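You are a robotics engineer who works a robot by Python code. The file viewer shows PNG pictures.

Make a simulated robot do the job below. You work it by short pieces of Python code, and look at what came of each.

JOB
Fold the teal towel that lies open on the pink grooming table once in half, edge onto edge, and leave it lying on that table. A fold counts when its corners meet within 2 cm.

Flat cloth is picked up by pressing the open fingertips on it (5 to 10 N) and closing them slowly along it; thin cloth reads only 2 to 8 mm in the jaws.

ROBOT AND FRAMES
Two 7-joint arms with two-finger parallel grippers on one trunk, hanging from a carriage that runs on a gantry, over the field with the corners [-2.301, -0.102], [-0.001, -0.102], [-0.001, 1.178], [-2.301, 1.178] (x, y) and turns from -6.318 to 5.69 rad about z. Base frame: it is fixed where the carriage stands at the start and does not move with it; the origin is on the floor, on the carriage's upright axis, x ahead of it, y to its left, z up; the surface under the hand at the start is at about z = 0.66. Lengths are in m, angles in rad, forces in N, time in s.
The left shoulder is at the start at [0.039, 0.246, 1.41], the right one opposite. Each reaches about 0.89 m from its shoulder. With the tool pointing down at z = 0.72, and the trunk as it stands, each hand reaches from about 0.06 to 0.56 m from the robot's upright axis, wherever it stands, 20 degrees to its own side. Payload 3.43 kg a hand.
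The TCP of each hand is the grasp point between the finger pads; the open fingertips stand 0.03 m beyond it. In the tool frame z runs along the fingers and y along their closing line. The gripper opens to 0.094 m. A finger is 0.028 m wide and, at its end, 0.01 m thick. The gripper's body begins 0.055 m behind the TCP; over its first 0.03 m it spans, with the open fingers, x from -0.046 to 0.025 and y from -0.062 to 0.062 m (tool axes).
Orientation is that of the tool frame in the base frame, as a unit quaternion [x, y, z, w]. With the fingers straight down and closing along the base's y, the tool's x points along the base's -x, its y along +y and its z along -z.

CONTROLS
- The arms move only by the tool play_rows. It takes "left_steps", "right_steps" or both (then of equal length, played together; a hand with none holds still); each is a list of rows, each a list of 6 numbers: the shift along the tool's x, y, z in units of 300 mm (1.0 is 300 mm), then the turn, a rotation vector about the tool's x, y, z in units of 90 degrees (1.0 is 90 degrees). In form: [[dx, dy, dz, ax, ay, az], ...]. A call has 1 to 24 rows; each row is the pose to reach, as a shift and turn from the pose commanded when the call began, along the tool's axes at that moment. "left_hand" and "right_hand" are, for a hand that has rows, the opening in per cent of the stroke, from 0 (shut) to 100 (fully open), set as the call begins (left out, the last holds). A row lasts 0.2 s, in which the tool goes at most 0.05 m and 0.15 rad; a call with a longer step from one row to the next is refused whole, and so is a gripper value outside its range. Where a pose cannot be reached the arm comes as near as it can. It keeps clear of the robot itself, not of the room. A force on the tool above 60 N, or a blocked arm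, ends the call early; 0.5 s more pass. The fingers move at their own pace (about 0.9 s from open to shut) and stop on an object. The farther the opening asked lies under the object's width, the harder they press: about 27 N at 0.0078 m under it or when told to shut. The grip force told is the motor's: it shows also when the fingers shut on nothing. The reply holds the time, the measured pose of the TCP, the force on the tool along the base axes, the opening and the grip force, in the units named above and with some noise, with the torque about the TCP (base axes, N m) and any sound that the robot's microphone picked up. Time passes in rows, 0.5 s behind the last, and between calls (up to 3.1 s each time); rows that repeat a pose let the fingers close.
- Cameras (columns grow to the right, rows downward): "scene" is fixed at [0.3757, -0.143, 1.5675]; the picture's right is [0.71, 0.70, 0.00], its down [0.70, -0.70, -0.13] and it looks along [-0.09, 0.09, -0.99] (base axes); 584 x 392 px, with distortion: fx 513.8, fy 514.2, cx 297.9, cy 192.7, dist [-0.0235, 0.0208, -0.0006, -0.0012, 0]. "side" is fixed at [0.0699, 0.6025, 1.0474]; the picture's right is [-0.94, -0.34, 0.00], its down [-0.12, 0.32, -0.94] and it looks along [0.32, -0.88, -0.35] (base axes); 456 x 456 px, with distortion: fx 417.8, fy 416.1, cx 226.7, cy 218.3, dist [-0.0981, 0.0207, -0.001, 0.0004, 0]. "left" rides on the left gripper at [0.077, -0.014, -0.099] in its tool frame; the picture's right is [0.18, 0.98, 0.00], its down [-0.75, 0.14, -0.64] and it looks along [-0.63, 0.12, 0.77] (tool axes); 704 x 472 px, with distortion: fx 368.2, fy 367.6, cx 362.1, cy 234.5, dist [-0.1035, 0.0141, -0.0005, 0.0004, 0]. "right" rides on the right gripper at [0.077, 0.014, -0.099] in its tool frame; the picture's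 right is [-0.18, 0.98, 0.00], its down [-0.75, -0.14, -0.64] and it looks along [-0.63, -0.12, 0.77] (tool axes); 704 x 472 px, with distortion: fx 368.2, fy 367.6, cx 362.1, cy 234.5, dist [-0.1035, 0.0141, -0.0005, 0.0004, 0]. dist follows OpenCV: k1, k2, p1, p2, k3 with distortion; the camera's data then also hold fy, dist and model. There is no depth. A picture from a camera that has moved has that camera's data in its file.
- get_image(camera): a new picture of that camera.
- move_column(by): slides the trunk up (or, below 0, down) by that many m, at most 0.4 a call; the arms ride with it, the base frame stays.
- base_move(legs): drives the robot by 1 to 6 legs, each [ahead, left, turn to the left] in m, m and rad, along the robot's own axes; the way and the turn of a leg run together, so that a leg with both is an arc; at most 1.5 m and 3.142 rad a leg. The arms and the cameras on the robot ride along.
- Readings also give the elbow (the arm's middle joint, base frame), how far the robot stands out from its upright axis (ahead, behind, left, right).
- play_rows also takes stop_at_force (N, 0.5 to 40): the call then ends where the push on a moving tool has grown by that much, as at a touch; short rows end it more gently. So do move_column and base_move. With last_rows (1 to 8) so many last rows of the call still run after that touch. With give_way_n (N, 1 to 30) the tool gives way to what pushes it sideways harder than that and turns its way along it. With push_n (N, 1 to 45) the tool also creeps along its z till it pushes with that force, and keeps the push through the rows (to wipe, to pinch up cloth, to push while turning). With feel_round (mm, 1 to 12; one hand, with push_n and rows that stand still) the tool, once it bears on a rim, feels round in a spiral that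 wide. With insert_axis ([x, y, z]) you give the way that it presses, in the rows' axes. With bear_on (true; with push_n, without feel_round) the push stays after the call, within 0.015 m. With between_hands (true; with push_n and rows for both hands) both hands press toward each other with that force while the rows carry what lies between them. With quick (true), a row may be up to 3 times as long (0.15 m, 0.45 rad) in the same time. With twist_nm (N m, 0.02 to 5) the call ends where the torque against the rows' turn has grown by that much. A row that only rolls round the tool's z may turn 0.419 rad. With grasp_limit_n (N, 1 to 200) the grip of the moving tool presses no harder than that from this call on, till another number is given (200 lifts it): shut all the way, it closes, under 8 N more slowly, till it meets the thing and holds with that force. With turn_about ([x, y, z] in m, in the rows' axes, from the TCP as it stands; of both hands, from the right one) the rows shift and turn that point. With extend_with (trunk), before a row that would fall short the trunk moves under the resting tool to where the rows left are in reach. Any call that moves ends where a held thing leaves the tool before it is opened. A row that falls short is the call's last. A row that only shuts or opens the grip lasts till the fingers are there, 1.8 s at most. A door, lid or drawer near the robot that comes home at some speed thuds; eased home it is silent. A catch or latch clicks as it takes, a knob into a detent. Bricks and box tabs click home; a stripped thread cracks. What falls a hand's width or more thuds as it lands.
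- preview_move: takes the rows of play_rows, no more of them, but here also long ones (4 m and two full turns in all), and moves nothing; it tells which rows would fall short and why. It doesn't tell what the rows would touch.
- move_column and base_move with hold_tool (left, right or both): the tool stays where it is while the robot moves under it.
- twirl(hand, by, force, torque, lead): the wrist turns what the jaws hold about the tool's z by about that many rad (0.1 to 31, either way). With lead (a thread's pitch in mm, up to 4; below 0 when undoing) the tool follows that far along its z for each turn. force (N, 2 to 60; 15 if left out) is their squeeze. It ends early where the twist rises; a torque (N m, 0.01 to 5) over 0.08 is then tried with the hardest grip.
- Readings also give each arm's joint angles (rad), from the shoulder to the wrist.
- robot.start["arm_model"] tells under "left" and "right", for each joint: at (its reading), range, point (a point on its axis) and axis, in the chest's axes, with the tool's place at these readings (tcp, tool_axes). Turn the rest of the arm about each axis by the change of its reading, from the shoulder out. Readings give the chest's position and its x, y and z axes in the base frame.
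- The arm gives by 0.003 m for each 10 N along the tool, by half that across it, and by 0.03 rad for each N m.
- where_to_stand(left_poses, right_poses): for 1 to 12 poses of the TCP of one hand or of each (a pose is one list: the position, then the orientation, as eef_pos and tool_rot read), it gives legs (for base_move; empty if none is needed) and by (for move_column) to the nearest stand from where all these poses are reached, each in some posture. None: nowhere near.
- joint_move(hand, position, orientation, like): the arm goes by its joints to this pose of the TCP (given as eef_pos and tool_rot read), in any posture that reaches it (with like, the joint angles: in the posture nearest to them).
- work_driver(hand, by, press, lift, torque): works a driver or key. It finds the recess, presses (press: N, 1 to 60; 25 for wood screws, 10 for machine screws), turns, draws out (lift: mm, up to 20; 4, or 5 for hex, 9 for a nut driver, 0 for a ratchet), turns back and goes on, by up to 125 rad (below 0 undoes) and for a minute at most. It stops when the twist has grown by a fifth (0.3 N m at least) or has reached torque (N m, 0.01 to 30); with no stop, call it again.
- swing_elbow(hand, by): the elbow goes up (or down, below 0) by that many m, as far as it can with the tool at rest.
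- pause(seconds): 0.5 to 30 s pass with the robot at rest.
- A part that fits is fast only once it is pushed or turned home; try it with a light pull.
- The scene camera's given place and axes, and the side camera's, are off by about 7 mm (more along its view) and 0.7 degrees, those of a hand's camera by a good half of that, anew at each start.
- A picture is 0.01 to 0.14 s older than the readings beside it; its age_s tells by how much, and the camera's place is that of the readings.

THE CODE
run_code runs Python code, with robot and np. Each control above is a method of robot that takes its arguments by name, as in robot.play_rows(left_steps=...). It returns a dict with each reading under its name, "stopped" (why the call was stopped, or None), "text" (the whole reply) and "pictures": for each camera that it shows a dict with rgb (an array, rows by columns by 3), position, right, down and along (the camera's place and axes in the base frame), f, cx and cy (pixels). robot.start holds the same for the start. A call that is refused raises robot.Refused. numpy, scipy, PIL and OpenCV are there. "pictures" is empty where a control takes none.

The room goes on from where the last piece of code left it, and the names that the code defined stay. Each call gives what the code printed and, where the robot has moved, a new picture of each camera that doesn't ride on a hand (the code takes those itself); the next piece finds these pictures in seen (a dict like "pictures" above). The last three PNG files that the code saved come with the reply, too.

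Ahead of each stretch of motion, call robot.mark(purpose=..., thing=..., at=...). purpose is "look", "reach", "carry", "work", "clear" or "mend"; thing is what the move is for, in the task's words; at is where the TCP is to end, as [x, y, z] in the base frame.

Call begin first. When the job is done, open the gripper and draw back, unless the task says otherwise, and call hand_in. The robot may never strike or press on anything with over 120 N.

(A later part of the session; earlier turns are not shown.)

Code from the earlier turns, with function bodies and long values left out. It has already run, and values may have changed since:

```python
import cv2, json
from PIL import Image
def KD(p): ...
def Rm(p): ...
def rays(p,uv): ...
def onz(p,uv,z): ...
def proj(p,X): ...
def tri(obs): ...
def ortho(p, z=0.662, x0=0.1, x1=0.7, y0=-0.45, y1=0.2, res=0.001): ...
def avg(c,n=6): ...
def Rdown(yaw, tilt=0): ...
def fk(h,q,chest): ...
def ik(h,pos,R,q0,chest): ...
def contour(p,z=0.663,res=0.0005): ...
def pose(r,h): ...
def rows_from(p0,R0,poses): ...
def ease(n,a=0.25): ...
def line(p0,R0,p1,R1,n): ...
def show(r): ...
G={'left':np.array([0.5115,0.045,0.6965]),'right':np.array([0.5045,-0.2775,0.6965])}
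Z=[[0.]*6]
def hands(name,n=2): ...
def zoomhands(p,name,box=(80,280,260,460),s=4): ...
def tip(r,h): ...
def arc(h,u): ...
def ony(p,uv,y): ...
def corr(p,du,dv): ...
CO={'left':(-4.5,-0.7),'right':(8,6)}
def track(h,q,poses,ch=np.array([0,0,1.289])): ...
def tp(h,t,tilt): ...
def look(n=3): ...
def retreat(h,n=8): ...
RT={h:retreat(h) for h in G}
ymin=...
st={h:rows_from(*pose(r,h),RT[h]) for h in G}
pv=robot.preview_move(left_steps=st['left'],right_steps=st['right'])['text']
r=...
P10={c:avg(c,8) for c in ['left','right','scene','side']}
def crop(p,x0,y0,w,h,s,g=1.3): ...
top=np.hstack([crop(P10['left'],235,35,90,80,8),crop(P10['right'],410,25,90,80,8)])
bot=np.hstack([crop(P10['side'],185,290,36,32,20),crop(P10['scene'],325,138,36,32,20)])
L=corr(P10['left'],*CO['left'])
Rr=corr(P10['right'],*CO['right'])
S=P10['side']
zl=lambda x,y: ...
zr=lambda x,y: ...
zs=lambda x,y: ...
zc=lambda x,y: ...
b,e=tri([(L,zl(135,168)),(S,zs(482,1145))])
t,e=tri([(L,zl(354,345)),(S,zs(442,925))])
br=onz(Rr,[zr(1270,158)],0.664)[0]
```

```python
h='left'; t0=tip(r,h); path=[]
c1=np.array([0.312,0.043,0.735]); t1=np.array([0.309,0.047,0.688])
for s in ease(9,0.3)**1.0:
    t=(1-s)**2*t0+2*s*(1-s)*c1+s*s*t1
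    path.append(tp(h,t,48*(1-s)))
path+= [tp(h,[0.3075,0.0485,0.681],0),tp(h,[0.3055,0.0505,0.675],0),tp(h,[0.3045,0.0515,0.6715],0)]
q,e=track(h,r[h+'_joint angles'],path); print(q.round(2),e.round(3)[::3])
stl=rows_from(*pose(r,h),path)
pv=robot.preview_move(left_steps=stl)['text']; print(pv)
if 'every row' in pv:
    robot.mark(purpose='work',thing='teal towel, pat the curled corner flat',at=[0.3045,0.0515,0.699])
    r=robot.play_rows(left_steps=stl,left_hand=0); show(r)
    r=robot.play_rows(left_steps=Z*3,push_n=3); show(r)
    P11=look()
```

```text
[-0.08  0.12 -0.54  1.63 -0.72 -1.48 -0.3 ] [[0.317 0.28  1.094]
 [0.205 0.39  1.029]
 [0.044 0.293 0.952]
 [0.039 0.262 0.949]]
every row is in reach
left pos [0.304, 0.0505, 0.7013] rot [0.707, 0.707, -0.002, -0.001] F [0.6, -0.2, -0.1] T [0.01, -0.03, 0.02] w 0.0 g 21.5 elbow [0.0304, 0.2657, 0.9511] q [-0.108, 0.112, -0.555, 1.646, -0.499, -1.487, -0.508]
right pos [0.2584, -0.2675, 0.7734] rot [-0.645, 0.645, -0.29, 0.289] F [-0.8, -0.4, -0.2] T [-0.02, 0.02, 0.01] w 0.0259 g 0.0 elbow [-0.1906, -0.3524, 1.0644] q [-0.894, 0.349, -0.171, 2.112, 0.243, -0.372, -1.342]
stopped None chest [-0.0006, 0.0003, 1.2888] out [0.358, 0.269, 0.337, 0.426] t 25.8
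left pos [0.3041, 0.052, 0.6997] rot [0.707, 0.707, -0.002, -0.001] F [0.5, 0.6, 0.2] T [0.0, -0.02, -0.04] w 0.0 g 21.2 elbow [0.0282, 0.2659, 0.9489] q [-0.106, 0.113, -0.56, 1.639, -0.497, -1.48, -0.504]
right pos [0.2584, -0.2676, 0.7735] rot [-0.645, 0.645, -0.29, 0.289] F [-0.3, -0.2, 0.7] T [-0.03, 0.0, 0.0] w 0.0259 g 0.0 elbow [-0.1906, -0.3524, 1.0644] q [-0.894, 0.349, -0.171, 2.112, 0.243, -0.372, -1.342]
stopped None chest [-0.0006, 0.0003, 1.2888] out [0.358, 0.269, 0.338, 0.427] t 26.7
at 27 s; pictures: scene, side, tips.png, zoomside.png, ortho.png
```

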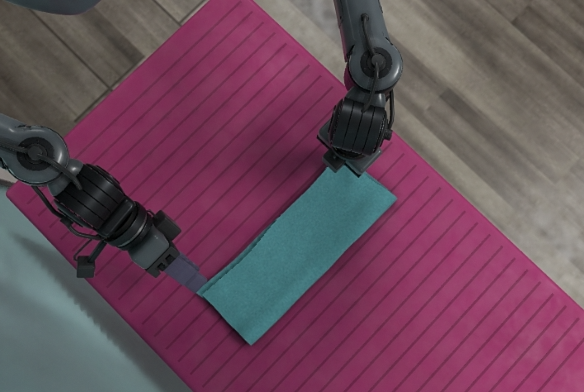

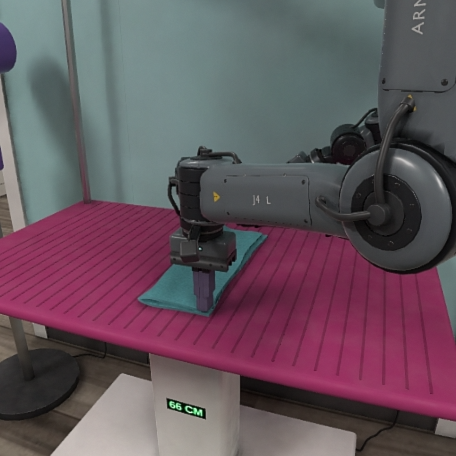

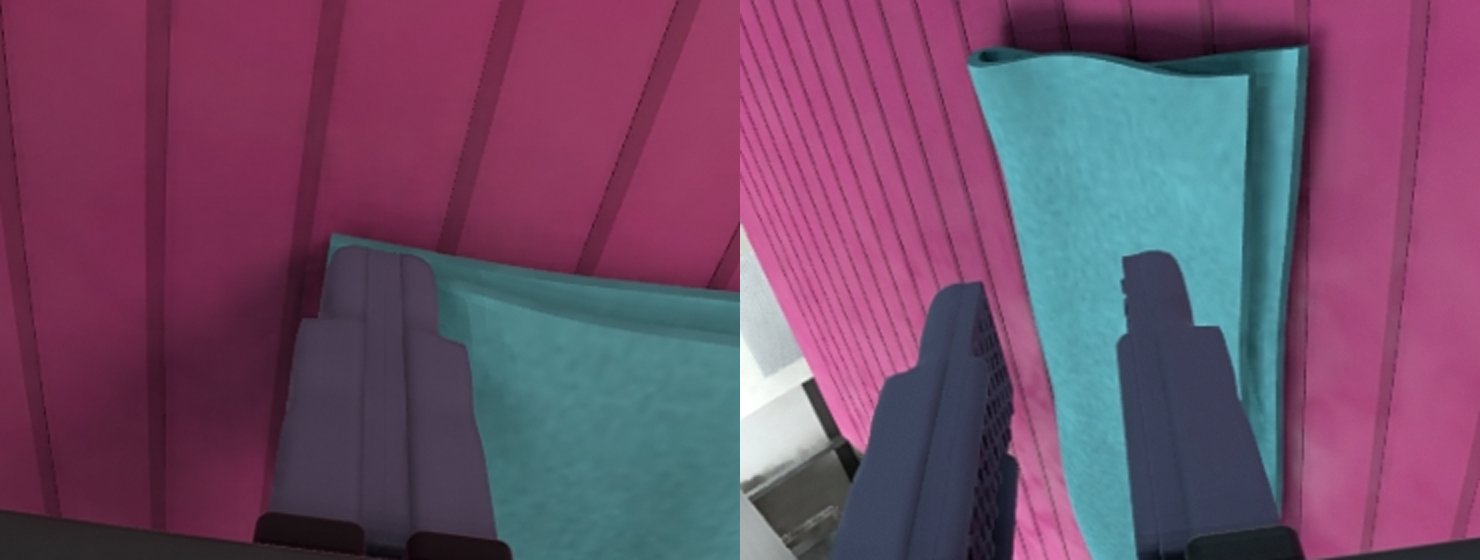

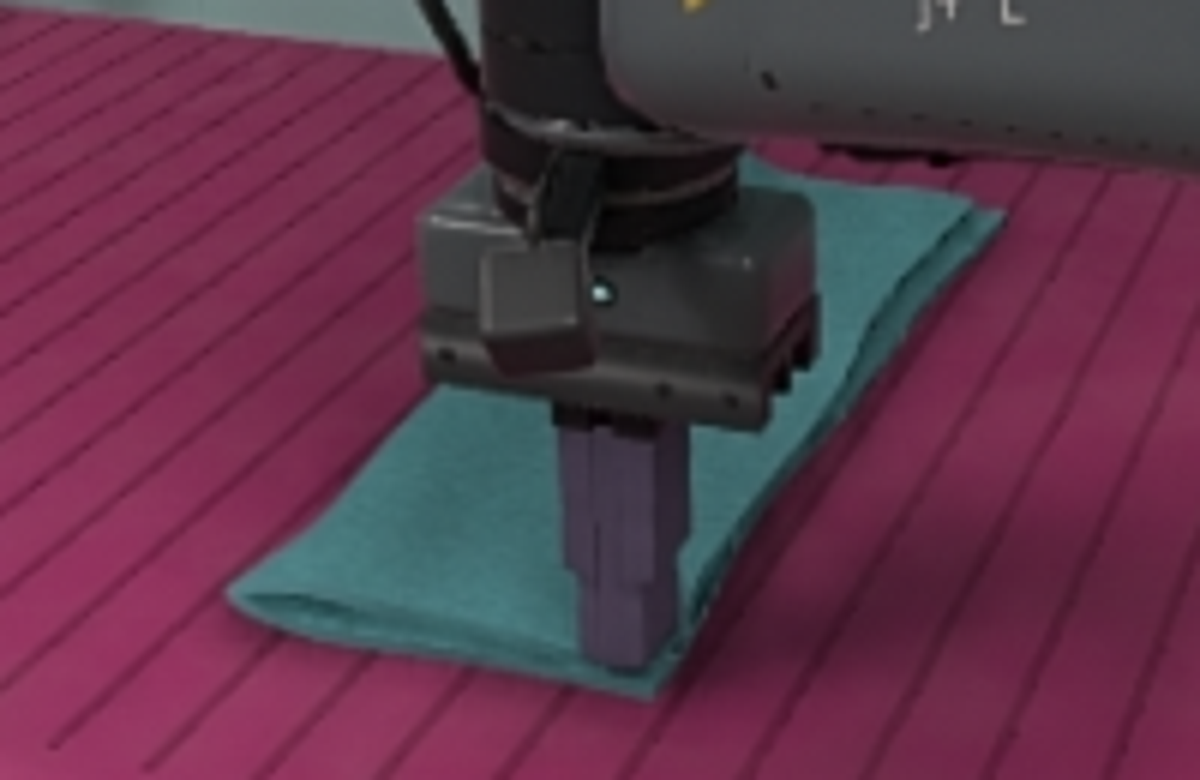

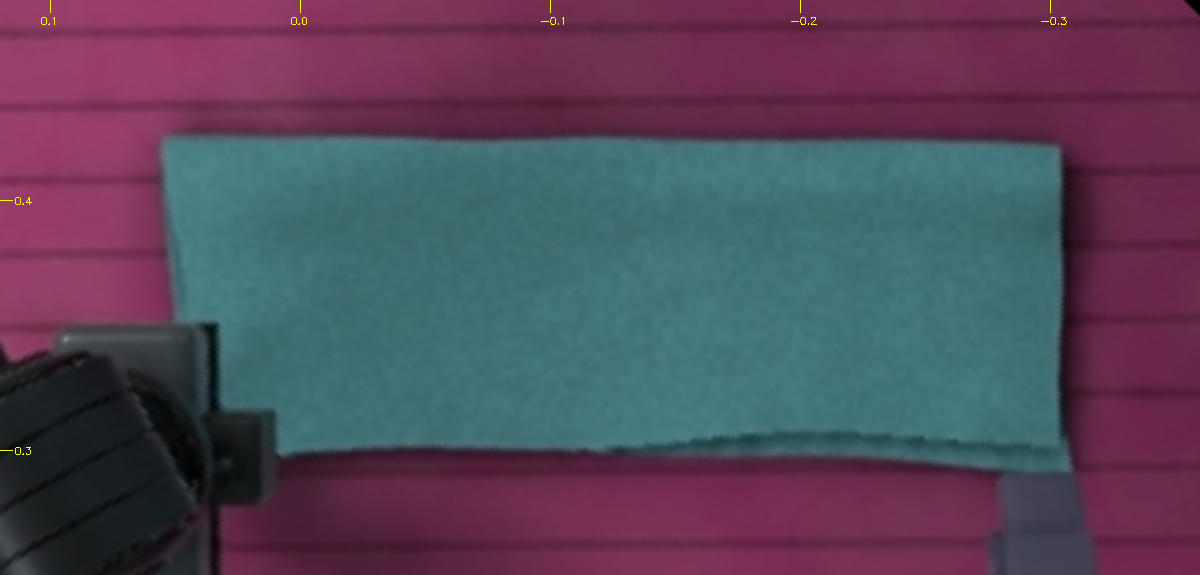

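```python
r=robot.play_rows(left_steps=Z*4,push_n=4); show(r)
p,R=pose(r,'left'); up=p+np.array([0,0,0.05])
robot.mark(purpose='clear',thing='teal towel',at=up.round(3).tolist())
r=robot.play_rows(left_steps=rows_from(p,R,line(p,R,up,R,4))); show(r)
P12={c:avg(c,6) for c in ['left','right','scene','side']}
top=np.hstack([crop(P12['left'],300,70,90,80,8),crop(P12['right'],410,25,90,80,8)])
bot=np.hstack([crop(P12['side'],185,290,36,32,20),crop(P12['side'],240,220,36,32,20)])
Image.fromarray(np.vstack([top,bot])).save('corners.png')
Image.fromarray(P12['left']['rgb']).save('hands.png')
```

```text
left pos [0.3046, 0.0519, 0.697] rot [0.707, 0.707, -0.002, -0.001] F [-1.2, -0.6, 4.3] T [-0.04, 0.04, 0.0] w 0.0 g 21.5 elbow [0.0299, 0.2689, 0.9494] q [-0.101, 0.117, -0.564, 1.63, -0.494, -1.471, -0.503]
right pos [0.2584, -0.2674, 0.7734] rot [-0.645, 0.645, -0.29, 0.289] F [-0.1, 0.4, 0.4] T [-0.01, 0.02, -0.02] w 0.0259 g 0.1 elbow [-0.1906, -0.3524, 1.0644] q [-0.894, 0.349, -0.171, 2.112, 0.243, -0.37, -1.342]
stopped None chest [-0.0006, 0.0004, 1.2889] out [0.358, 0.269, 0.339, 0.426] t 27.7
left pos [0.3035, 0.0508, 0.7466] rot [0.706, 0.709, -0.002, 0.0] F [-1.0, 0.4, 0.5] T [-0.03, -0.03, 0.04] w 0.0 g 21.3 elbow [0.0128, 0.2475, 0.9514] q [-0.166, 0.051, -0.475, 1.785, -0.539, -1.625, -0.553]
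right pos [0.2584, -0.2676, 0.7735] rot [-0.645, 0.645, -0.29, 0.289] F [-0.5, 0.0, -0.2] T [-0.01, 0.0, 0.01] w 0.0259 g 0.0 elbow [-0.1906, -0.3524, 1.0644] q [-0.894, 0.349, -0.171, 2.112, 0.243, -0.372, -1.342]
stopped None chest [-0.0006, 0.0003, 1.2888] out [0.358, 0.269, 0.316, 0.427] t 28.8
at 29 s; pictures: scene, side, corners.png, hands.png
```

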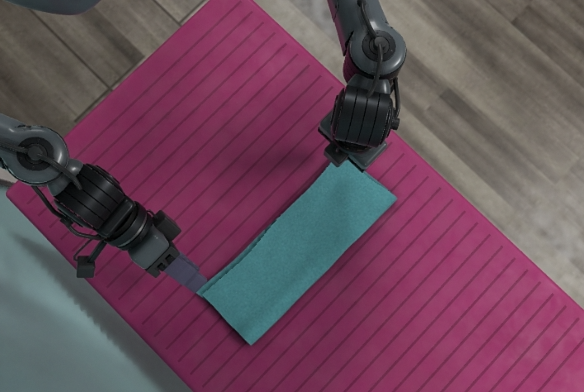

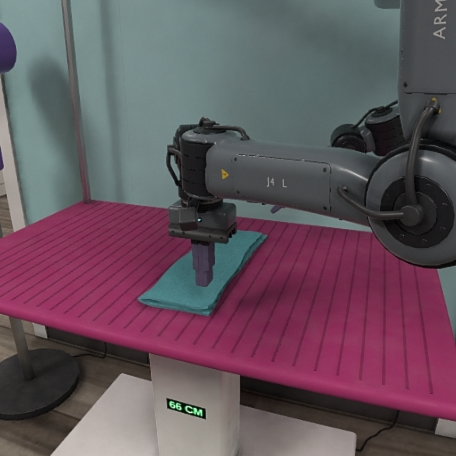

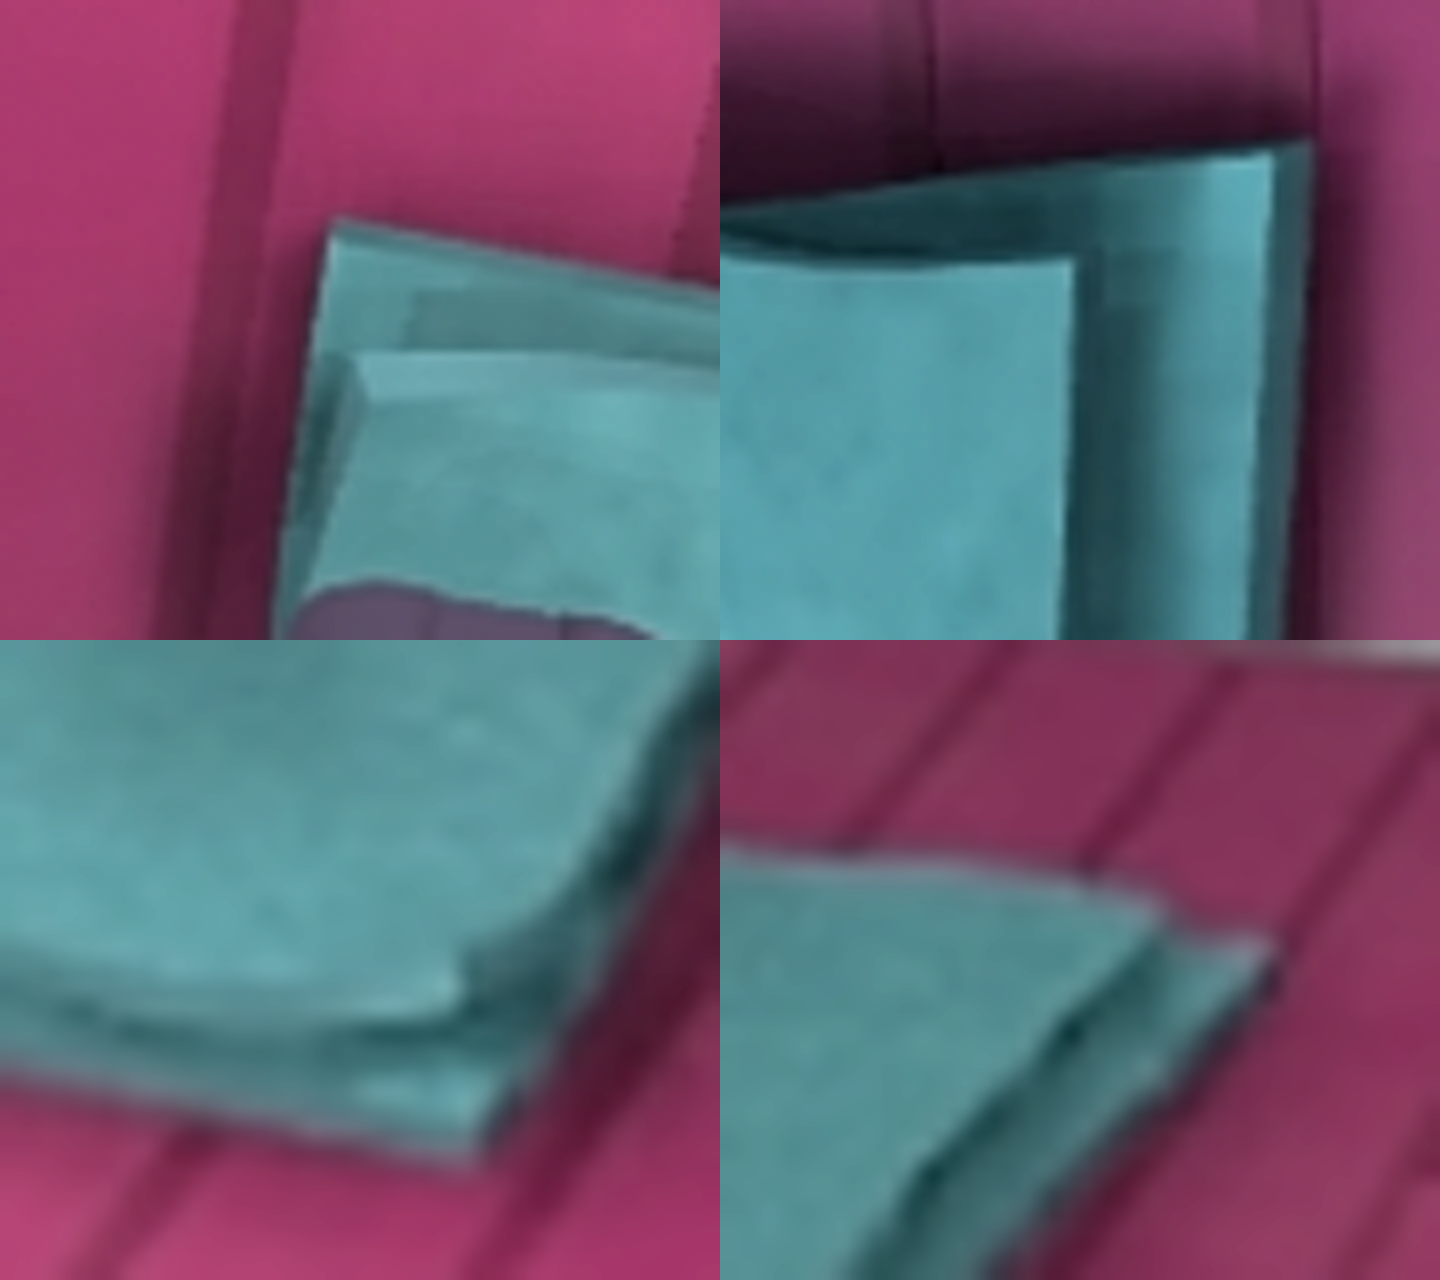

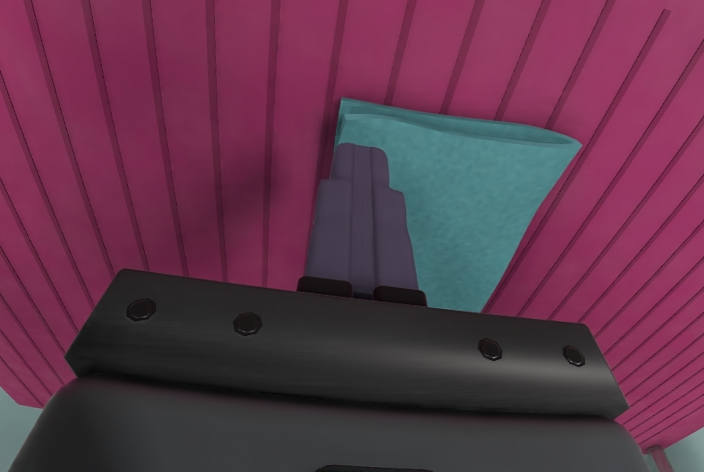

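```python
L=corr(P12['left'],*CO['left']); Rr=corr(P12['right'],*CO['right']); S=P12['side']
zl=lambda x,y:(300+x/8-.5,70+y/8-.5); zs2=lambda x,y:(240+(x-720)/20-.5,220+(y-640)/20-.5)
b,e=tri([(L,zl(335,228)),(S,zs(482,1145))]); print(b.round(4),e)
t,e=tri([(L,zl(360,378)),(S,zs(460,985))]); print(t.round(4),e)
print('left',(t-b).round(4),np.linalg.norm(t-b))
b,e=tri([(Rr,zr(1272,155)),(S,zs2(1280,940))]); print(b.round(4),e)
t,e=tri([(Rr,zr(1074,260)),(S,zs2(1168,905))]); print(t.round(4),e)
print('right',(t-b).round(4),np.linalg.norm(t-b))
ends={'left':pose(r,'left')[0]+[-0.03,0.01,0.10],'right':pose(r,'right')[0]+[0.0,0.015,0.07]}
paths={h:line(*pose(r,h),ends[h],pose(r,h)[1],6) for h in G}
for h in G:
    q,e=track(h,r[h+'_joint angles'],paths[h]); print(h,q.round(2),e[-1].round(3))
st={h:rows_from(*pose(r,h),paths[h]) for h in G}
print(robot.preview_move(left_steps=st['left'],right_steps=st['right'])['text'])
```

```text
[0.294  0.0638 0.6646] [array([ 3.1, -1.2]), array([ 1. , -0.2])]
[0.297  0.0597 0.6769] [array([ 3.9, -1.5]), array([ 1.2, -0.3])]
left [ 0.003  -0.0041  0.0124] 0.013376271780746908
[ 0.2901 -0.2992  0.6652] [array([-3.5,  0.2]), array([0.5, 0.5])]
[ 0.3024 -0.2934  0.67  ] [array([-3.9,  0.3]), array([0.6, 0.6])]
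right [0.0123 0.0058 0.0048] 0.014406635841417291
left [-0.31 -0.06 -0.41  2.13 -0.54 -1.91 -0.68] [-0.036  0.213  0.959]
right [-0.98  0.34 -0.18  2.35  0.3  -0.51 -1.43] [-0.209 -0.354  1.084]
every row is in reach
at 29 s; pictures: scene, side
```

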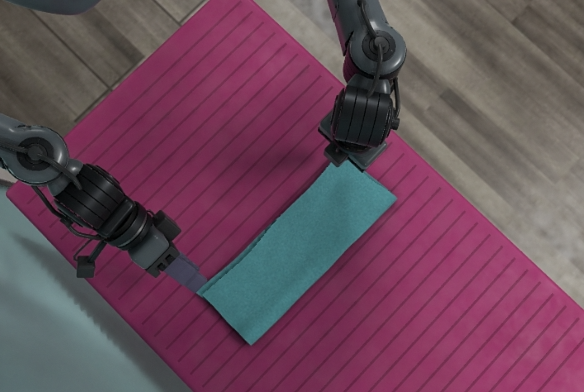

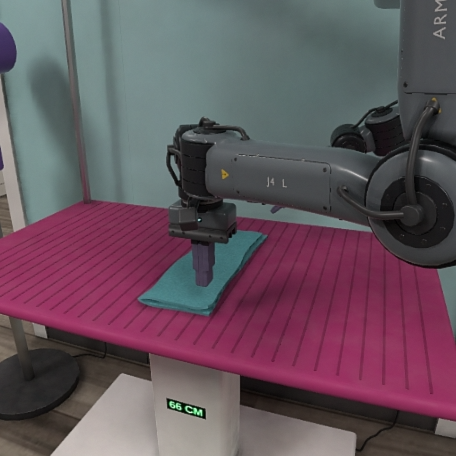

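```python
robot.mark(purpose='clear',thing='teal towel',at=ends['left'].round(3).tolist())
r=robot.play_rows(left_steps=st['left'],right_steps=st['right'],left_hand=100,right_hand=100); show(r)
P13=look()
```

```text
left pos [0.2742, 0.0611, 0.8469] rot [0.706, 0.708, -0.002, -0.003] F [-1.0, 0.5, -0.2] T [-0.01, -0.01, 0.0] w 0.0939 g 0.3 elbow [-0.0349, 0.2125, 0.9608] q [-0.304, -0.068, -0.403, 2.119, -0.545, -1.918, -0.679]
right pos [0.2598, -0.2532, 0.8423] rot [0.646, -0.645, 0.289, -0.289] F [-1.2, 0.4, 0.3] T [0.0, 0.02, 0.02] w 0.0936 g 0.1 elbow [-0.2077, -0.3533, 1.0863] q [-0.97, 0.346, -0.18, 2.34, 0.293, -0.513, -1.426]
stopped None chest [-0.0007, 0.0003, 1.2888] out [0.338, 0.286, 0.307, 0.424] t 30.4
at 30 s; pictures: scene, side, tips.png, zoomside.png, ortho.png
```

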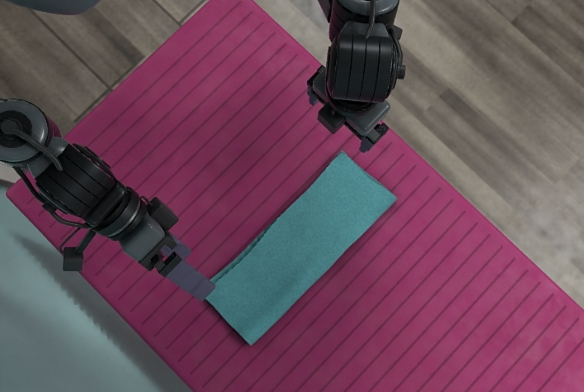

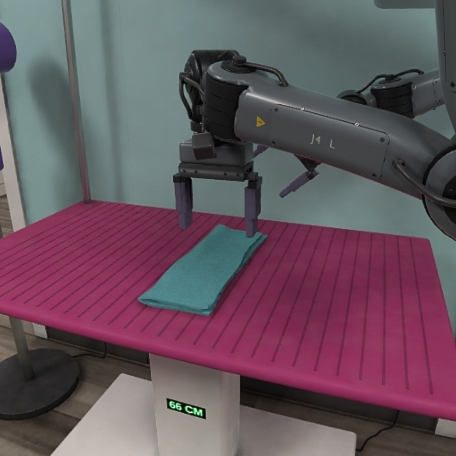

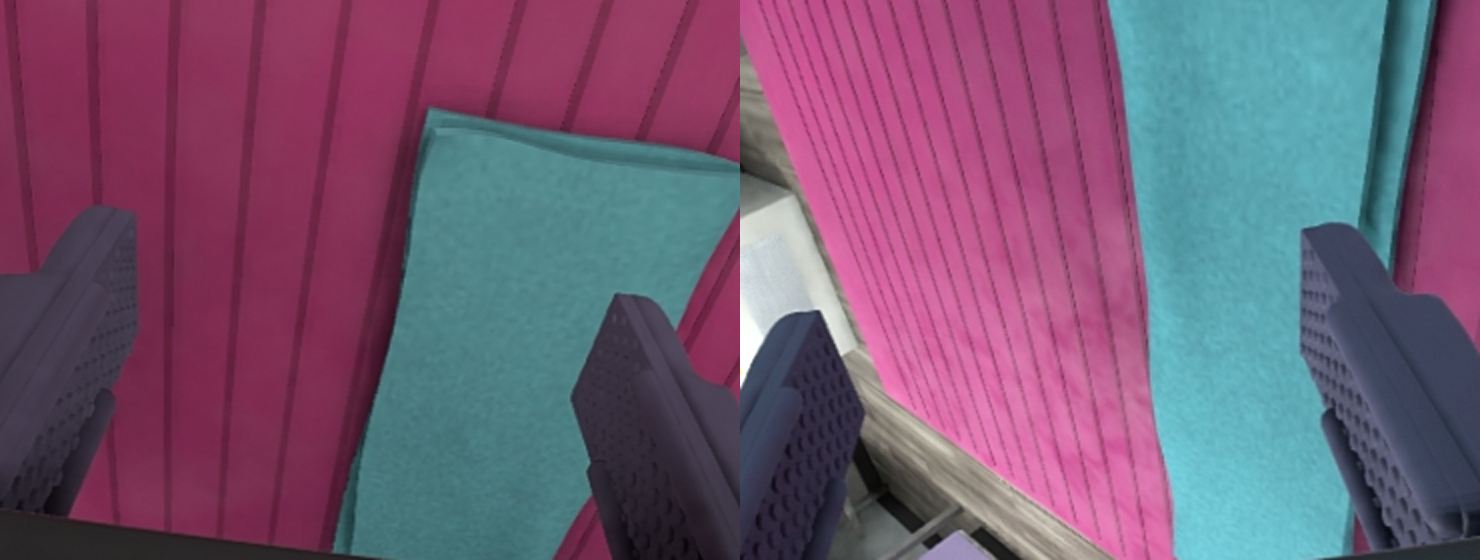

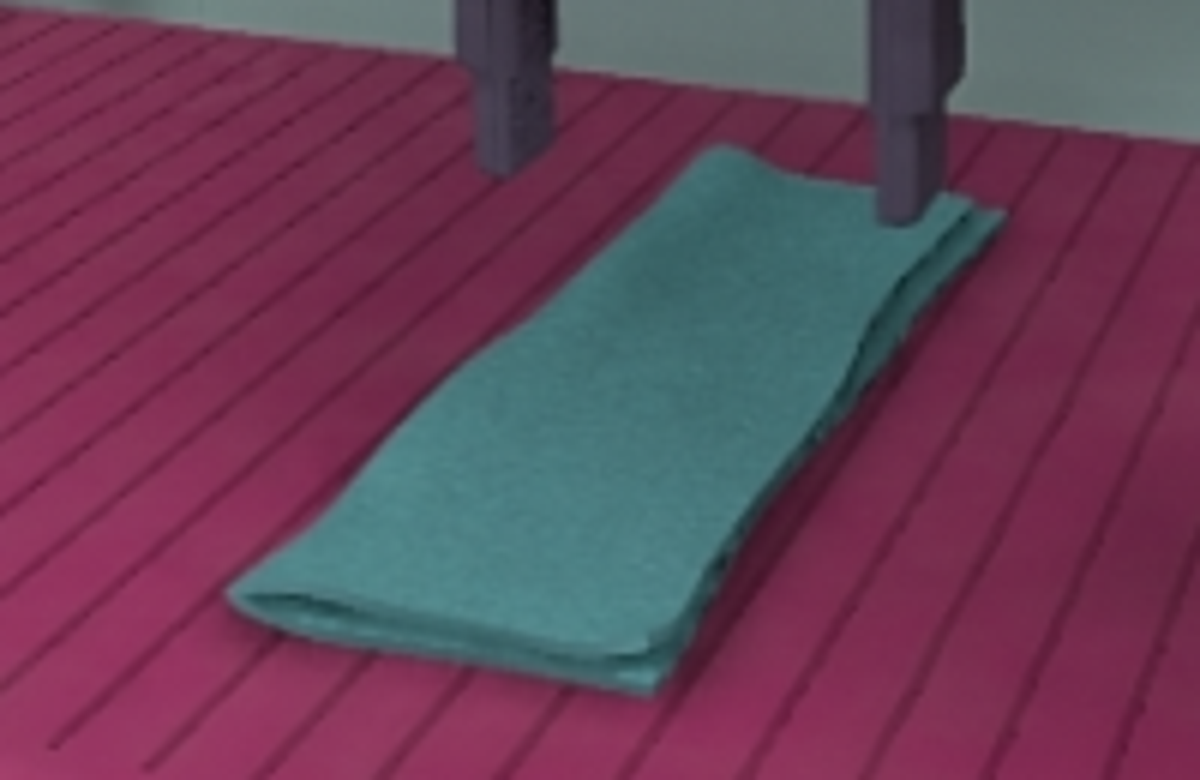

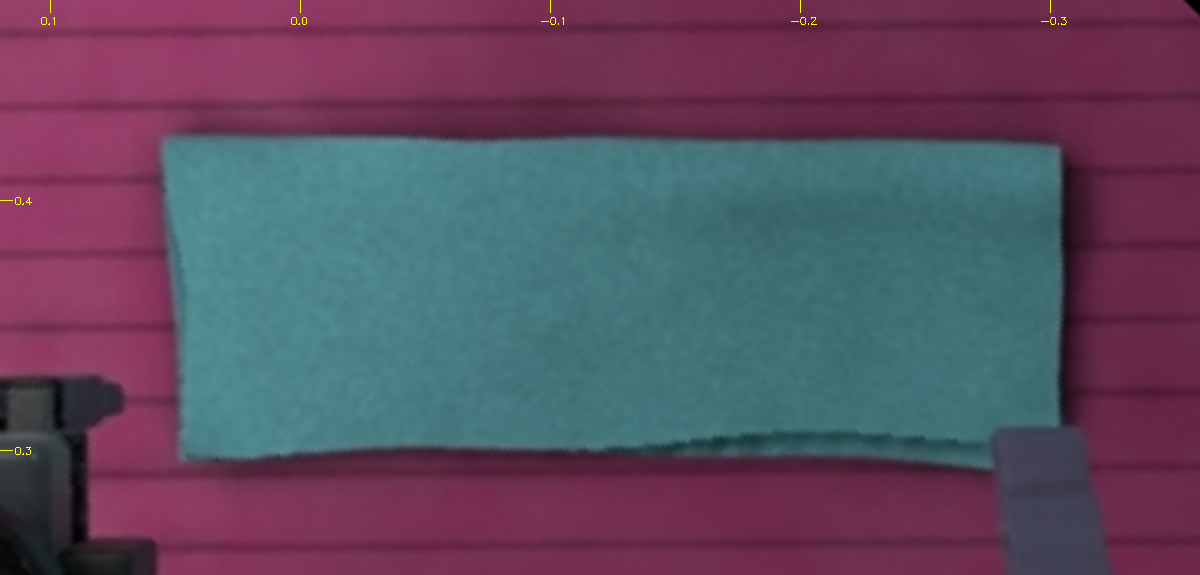

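Request:
hand_in()

```text
Handed in.
```

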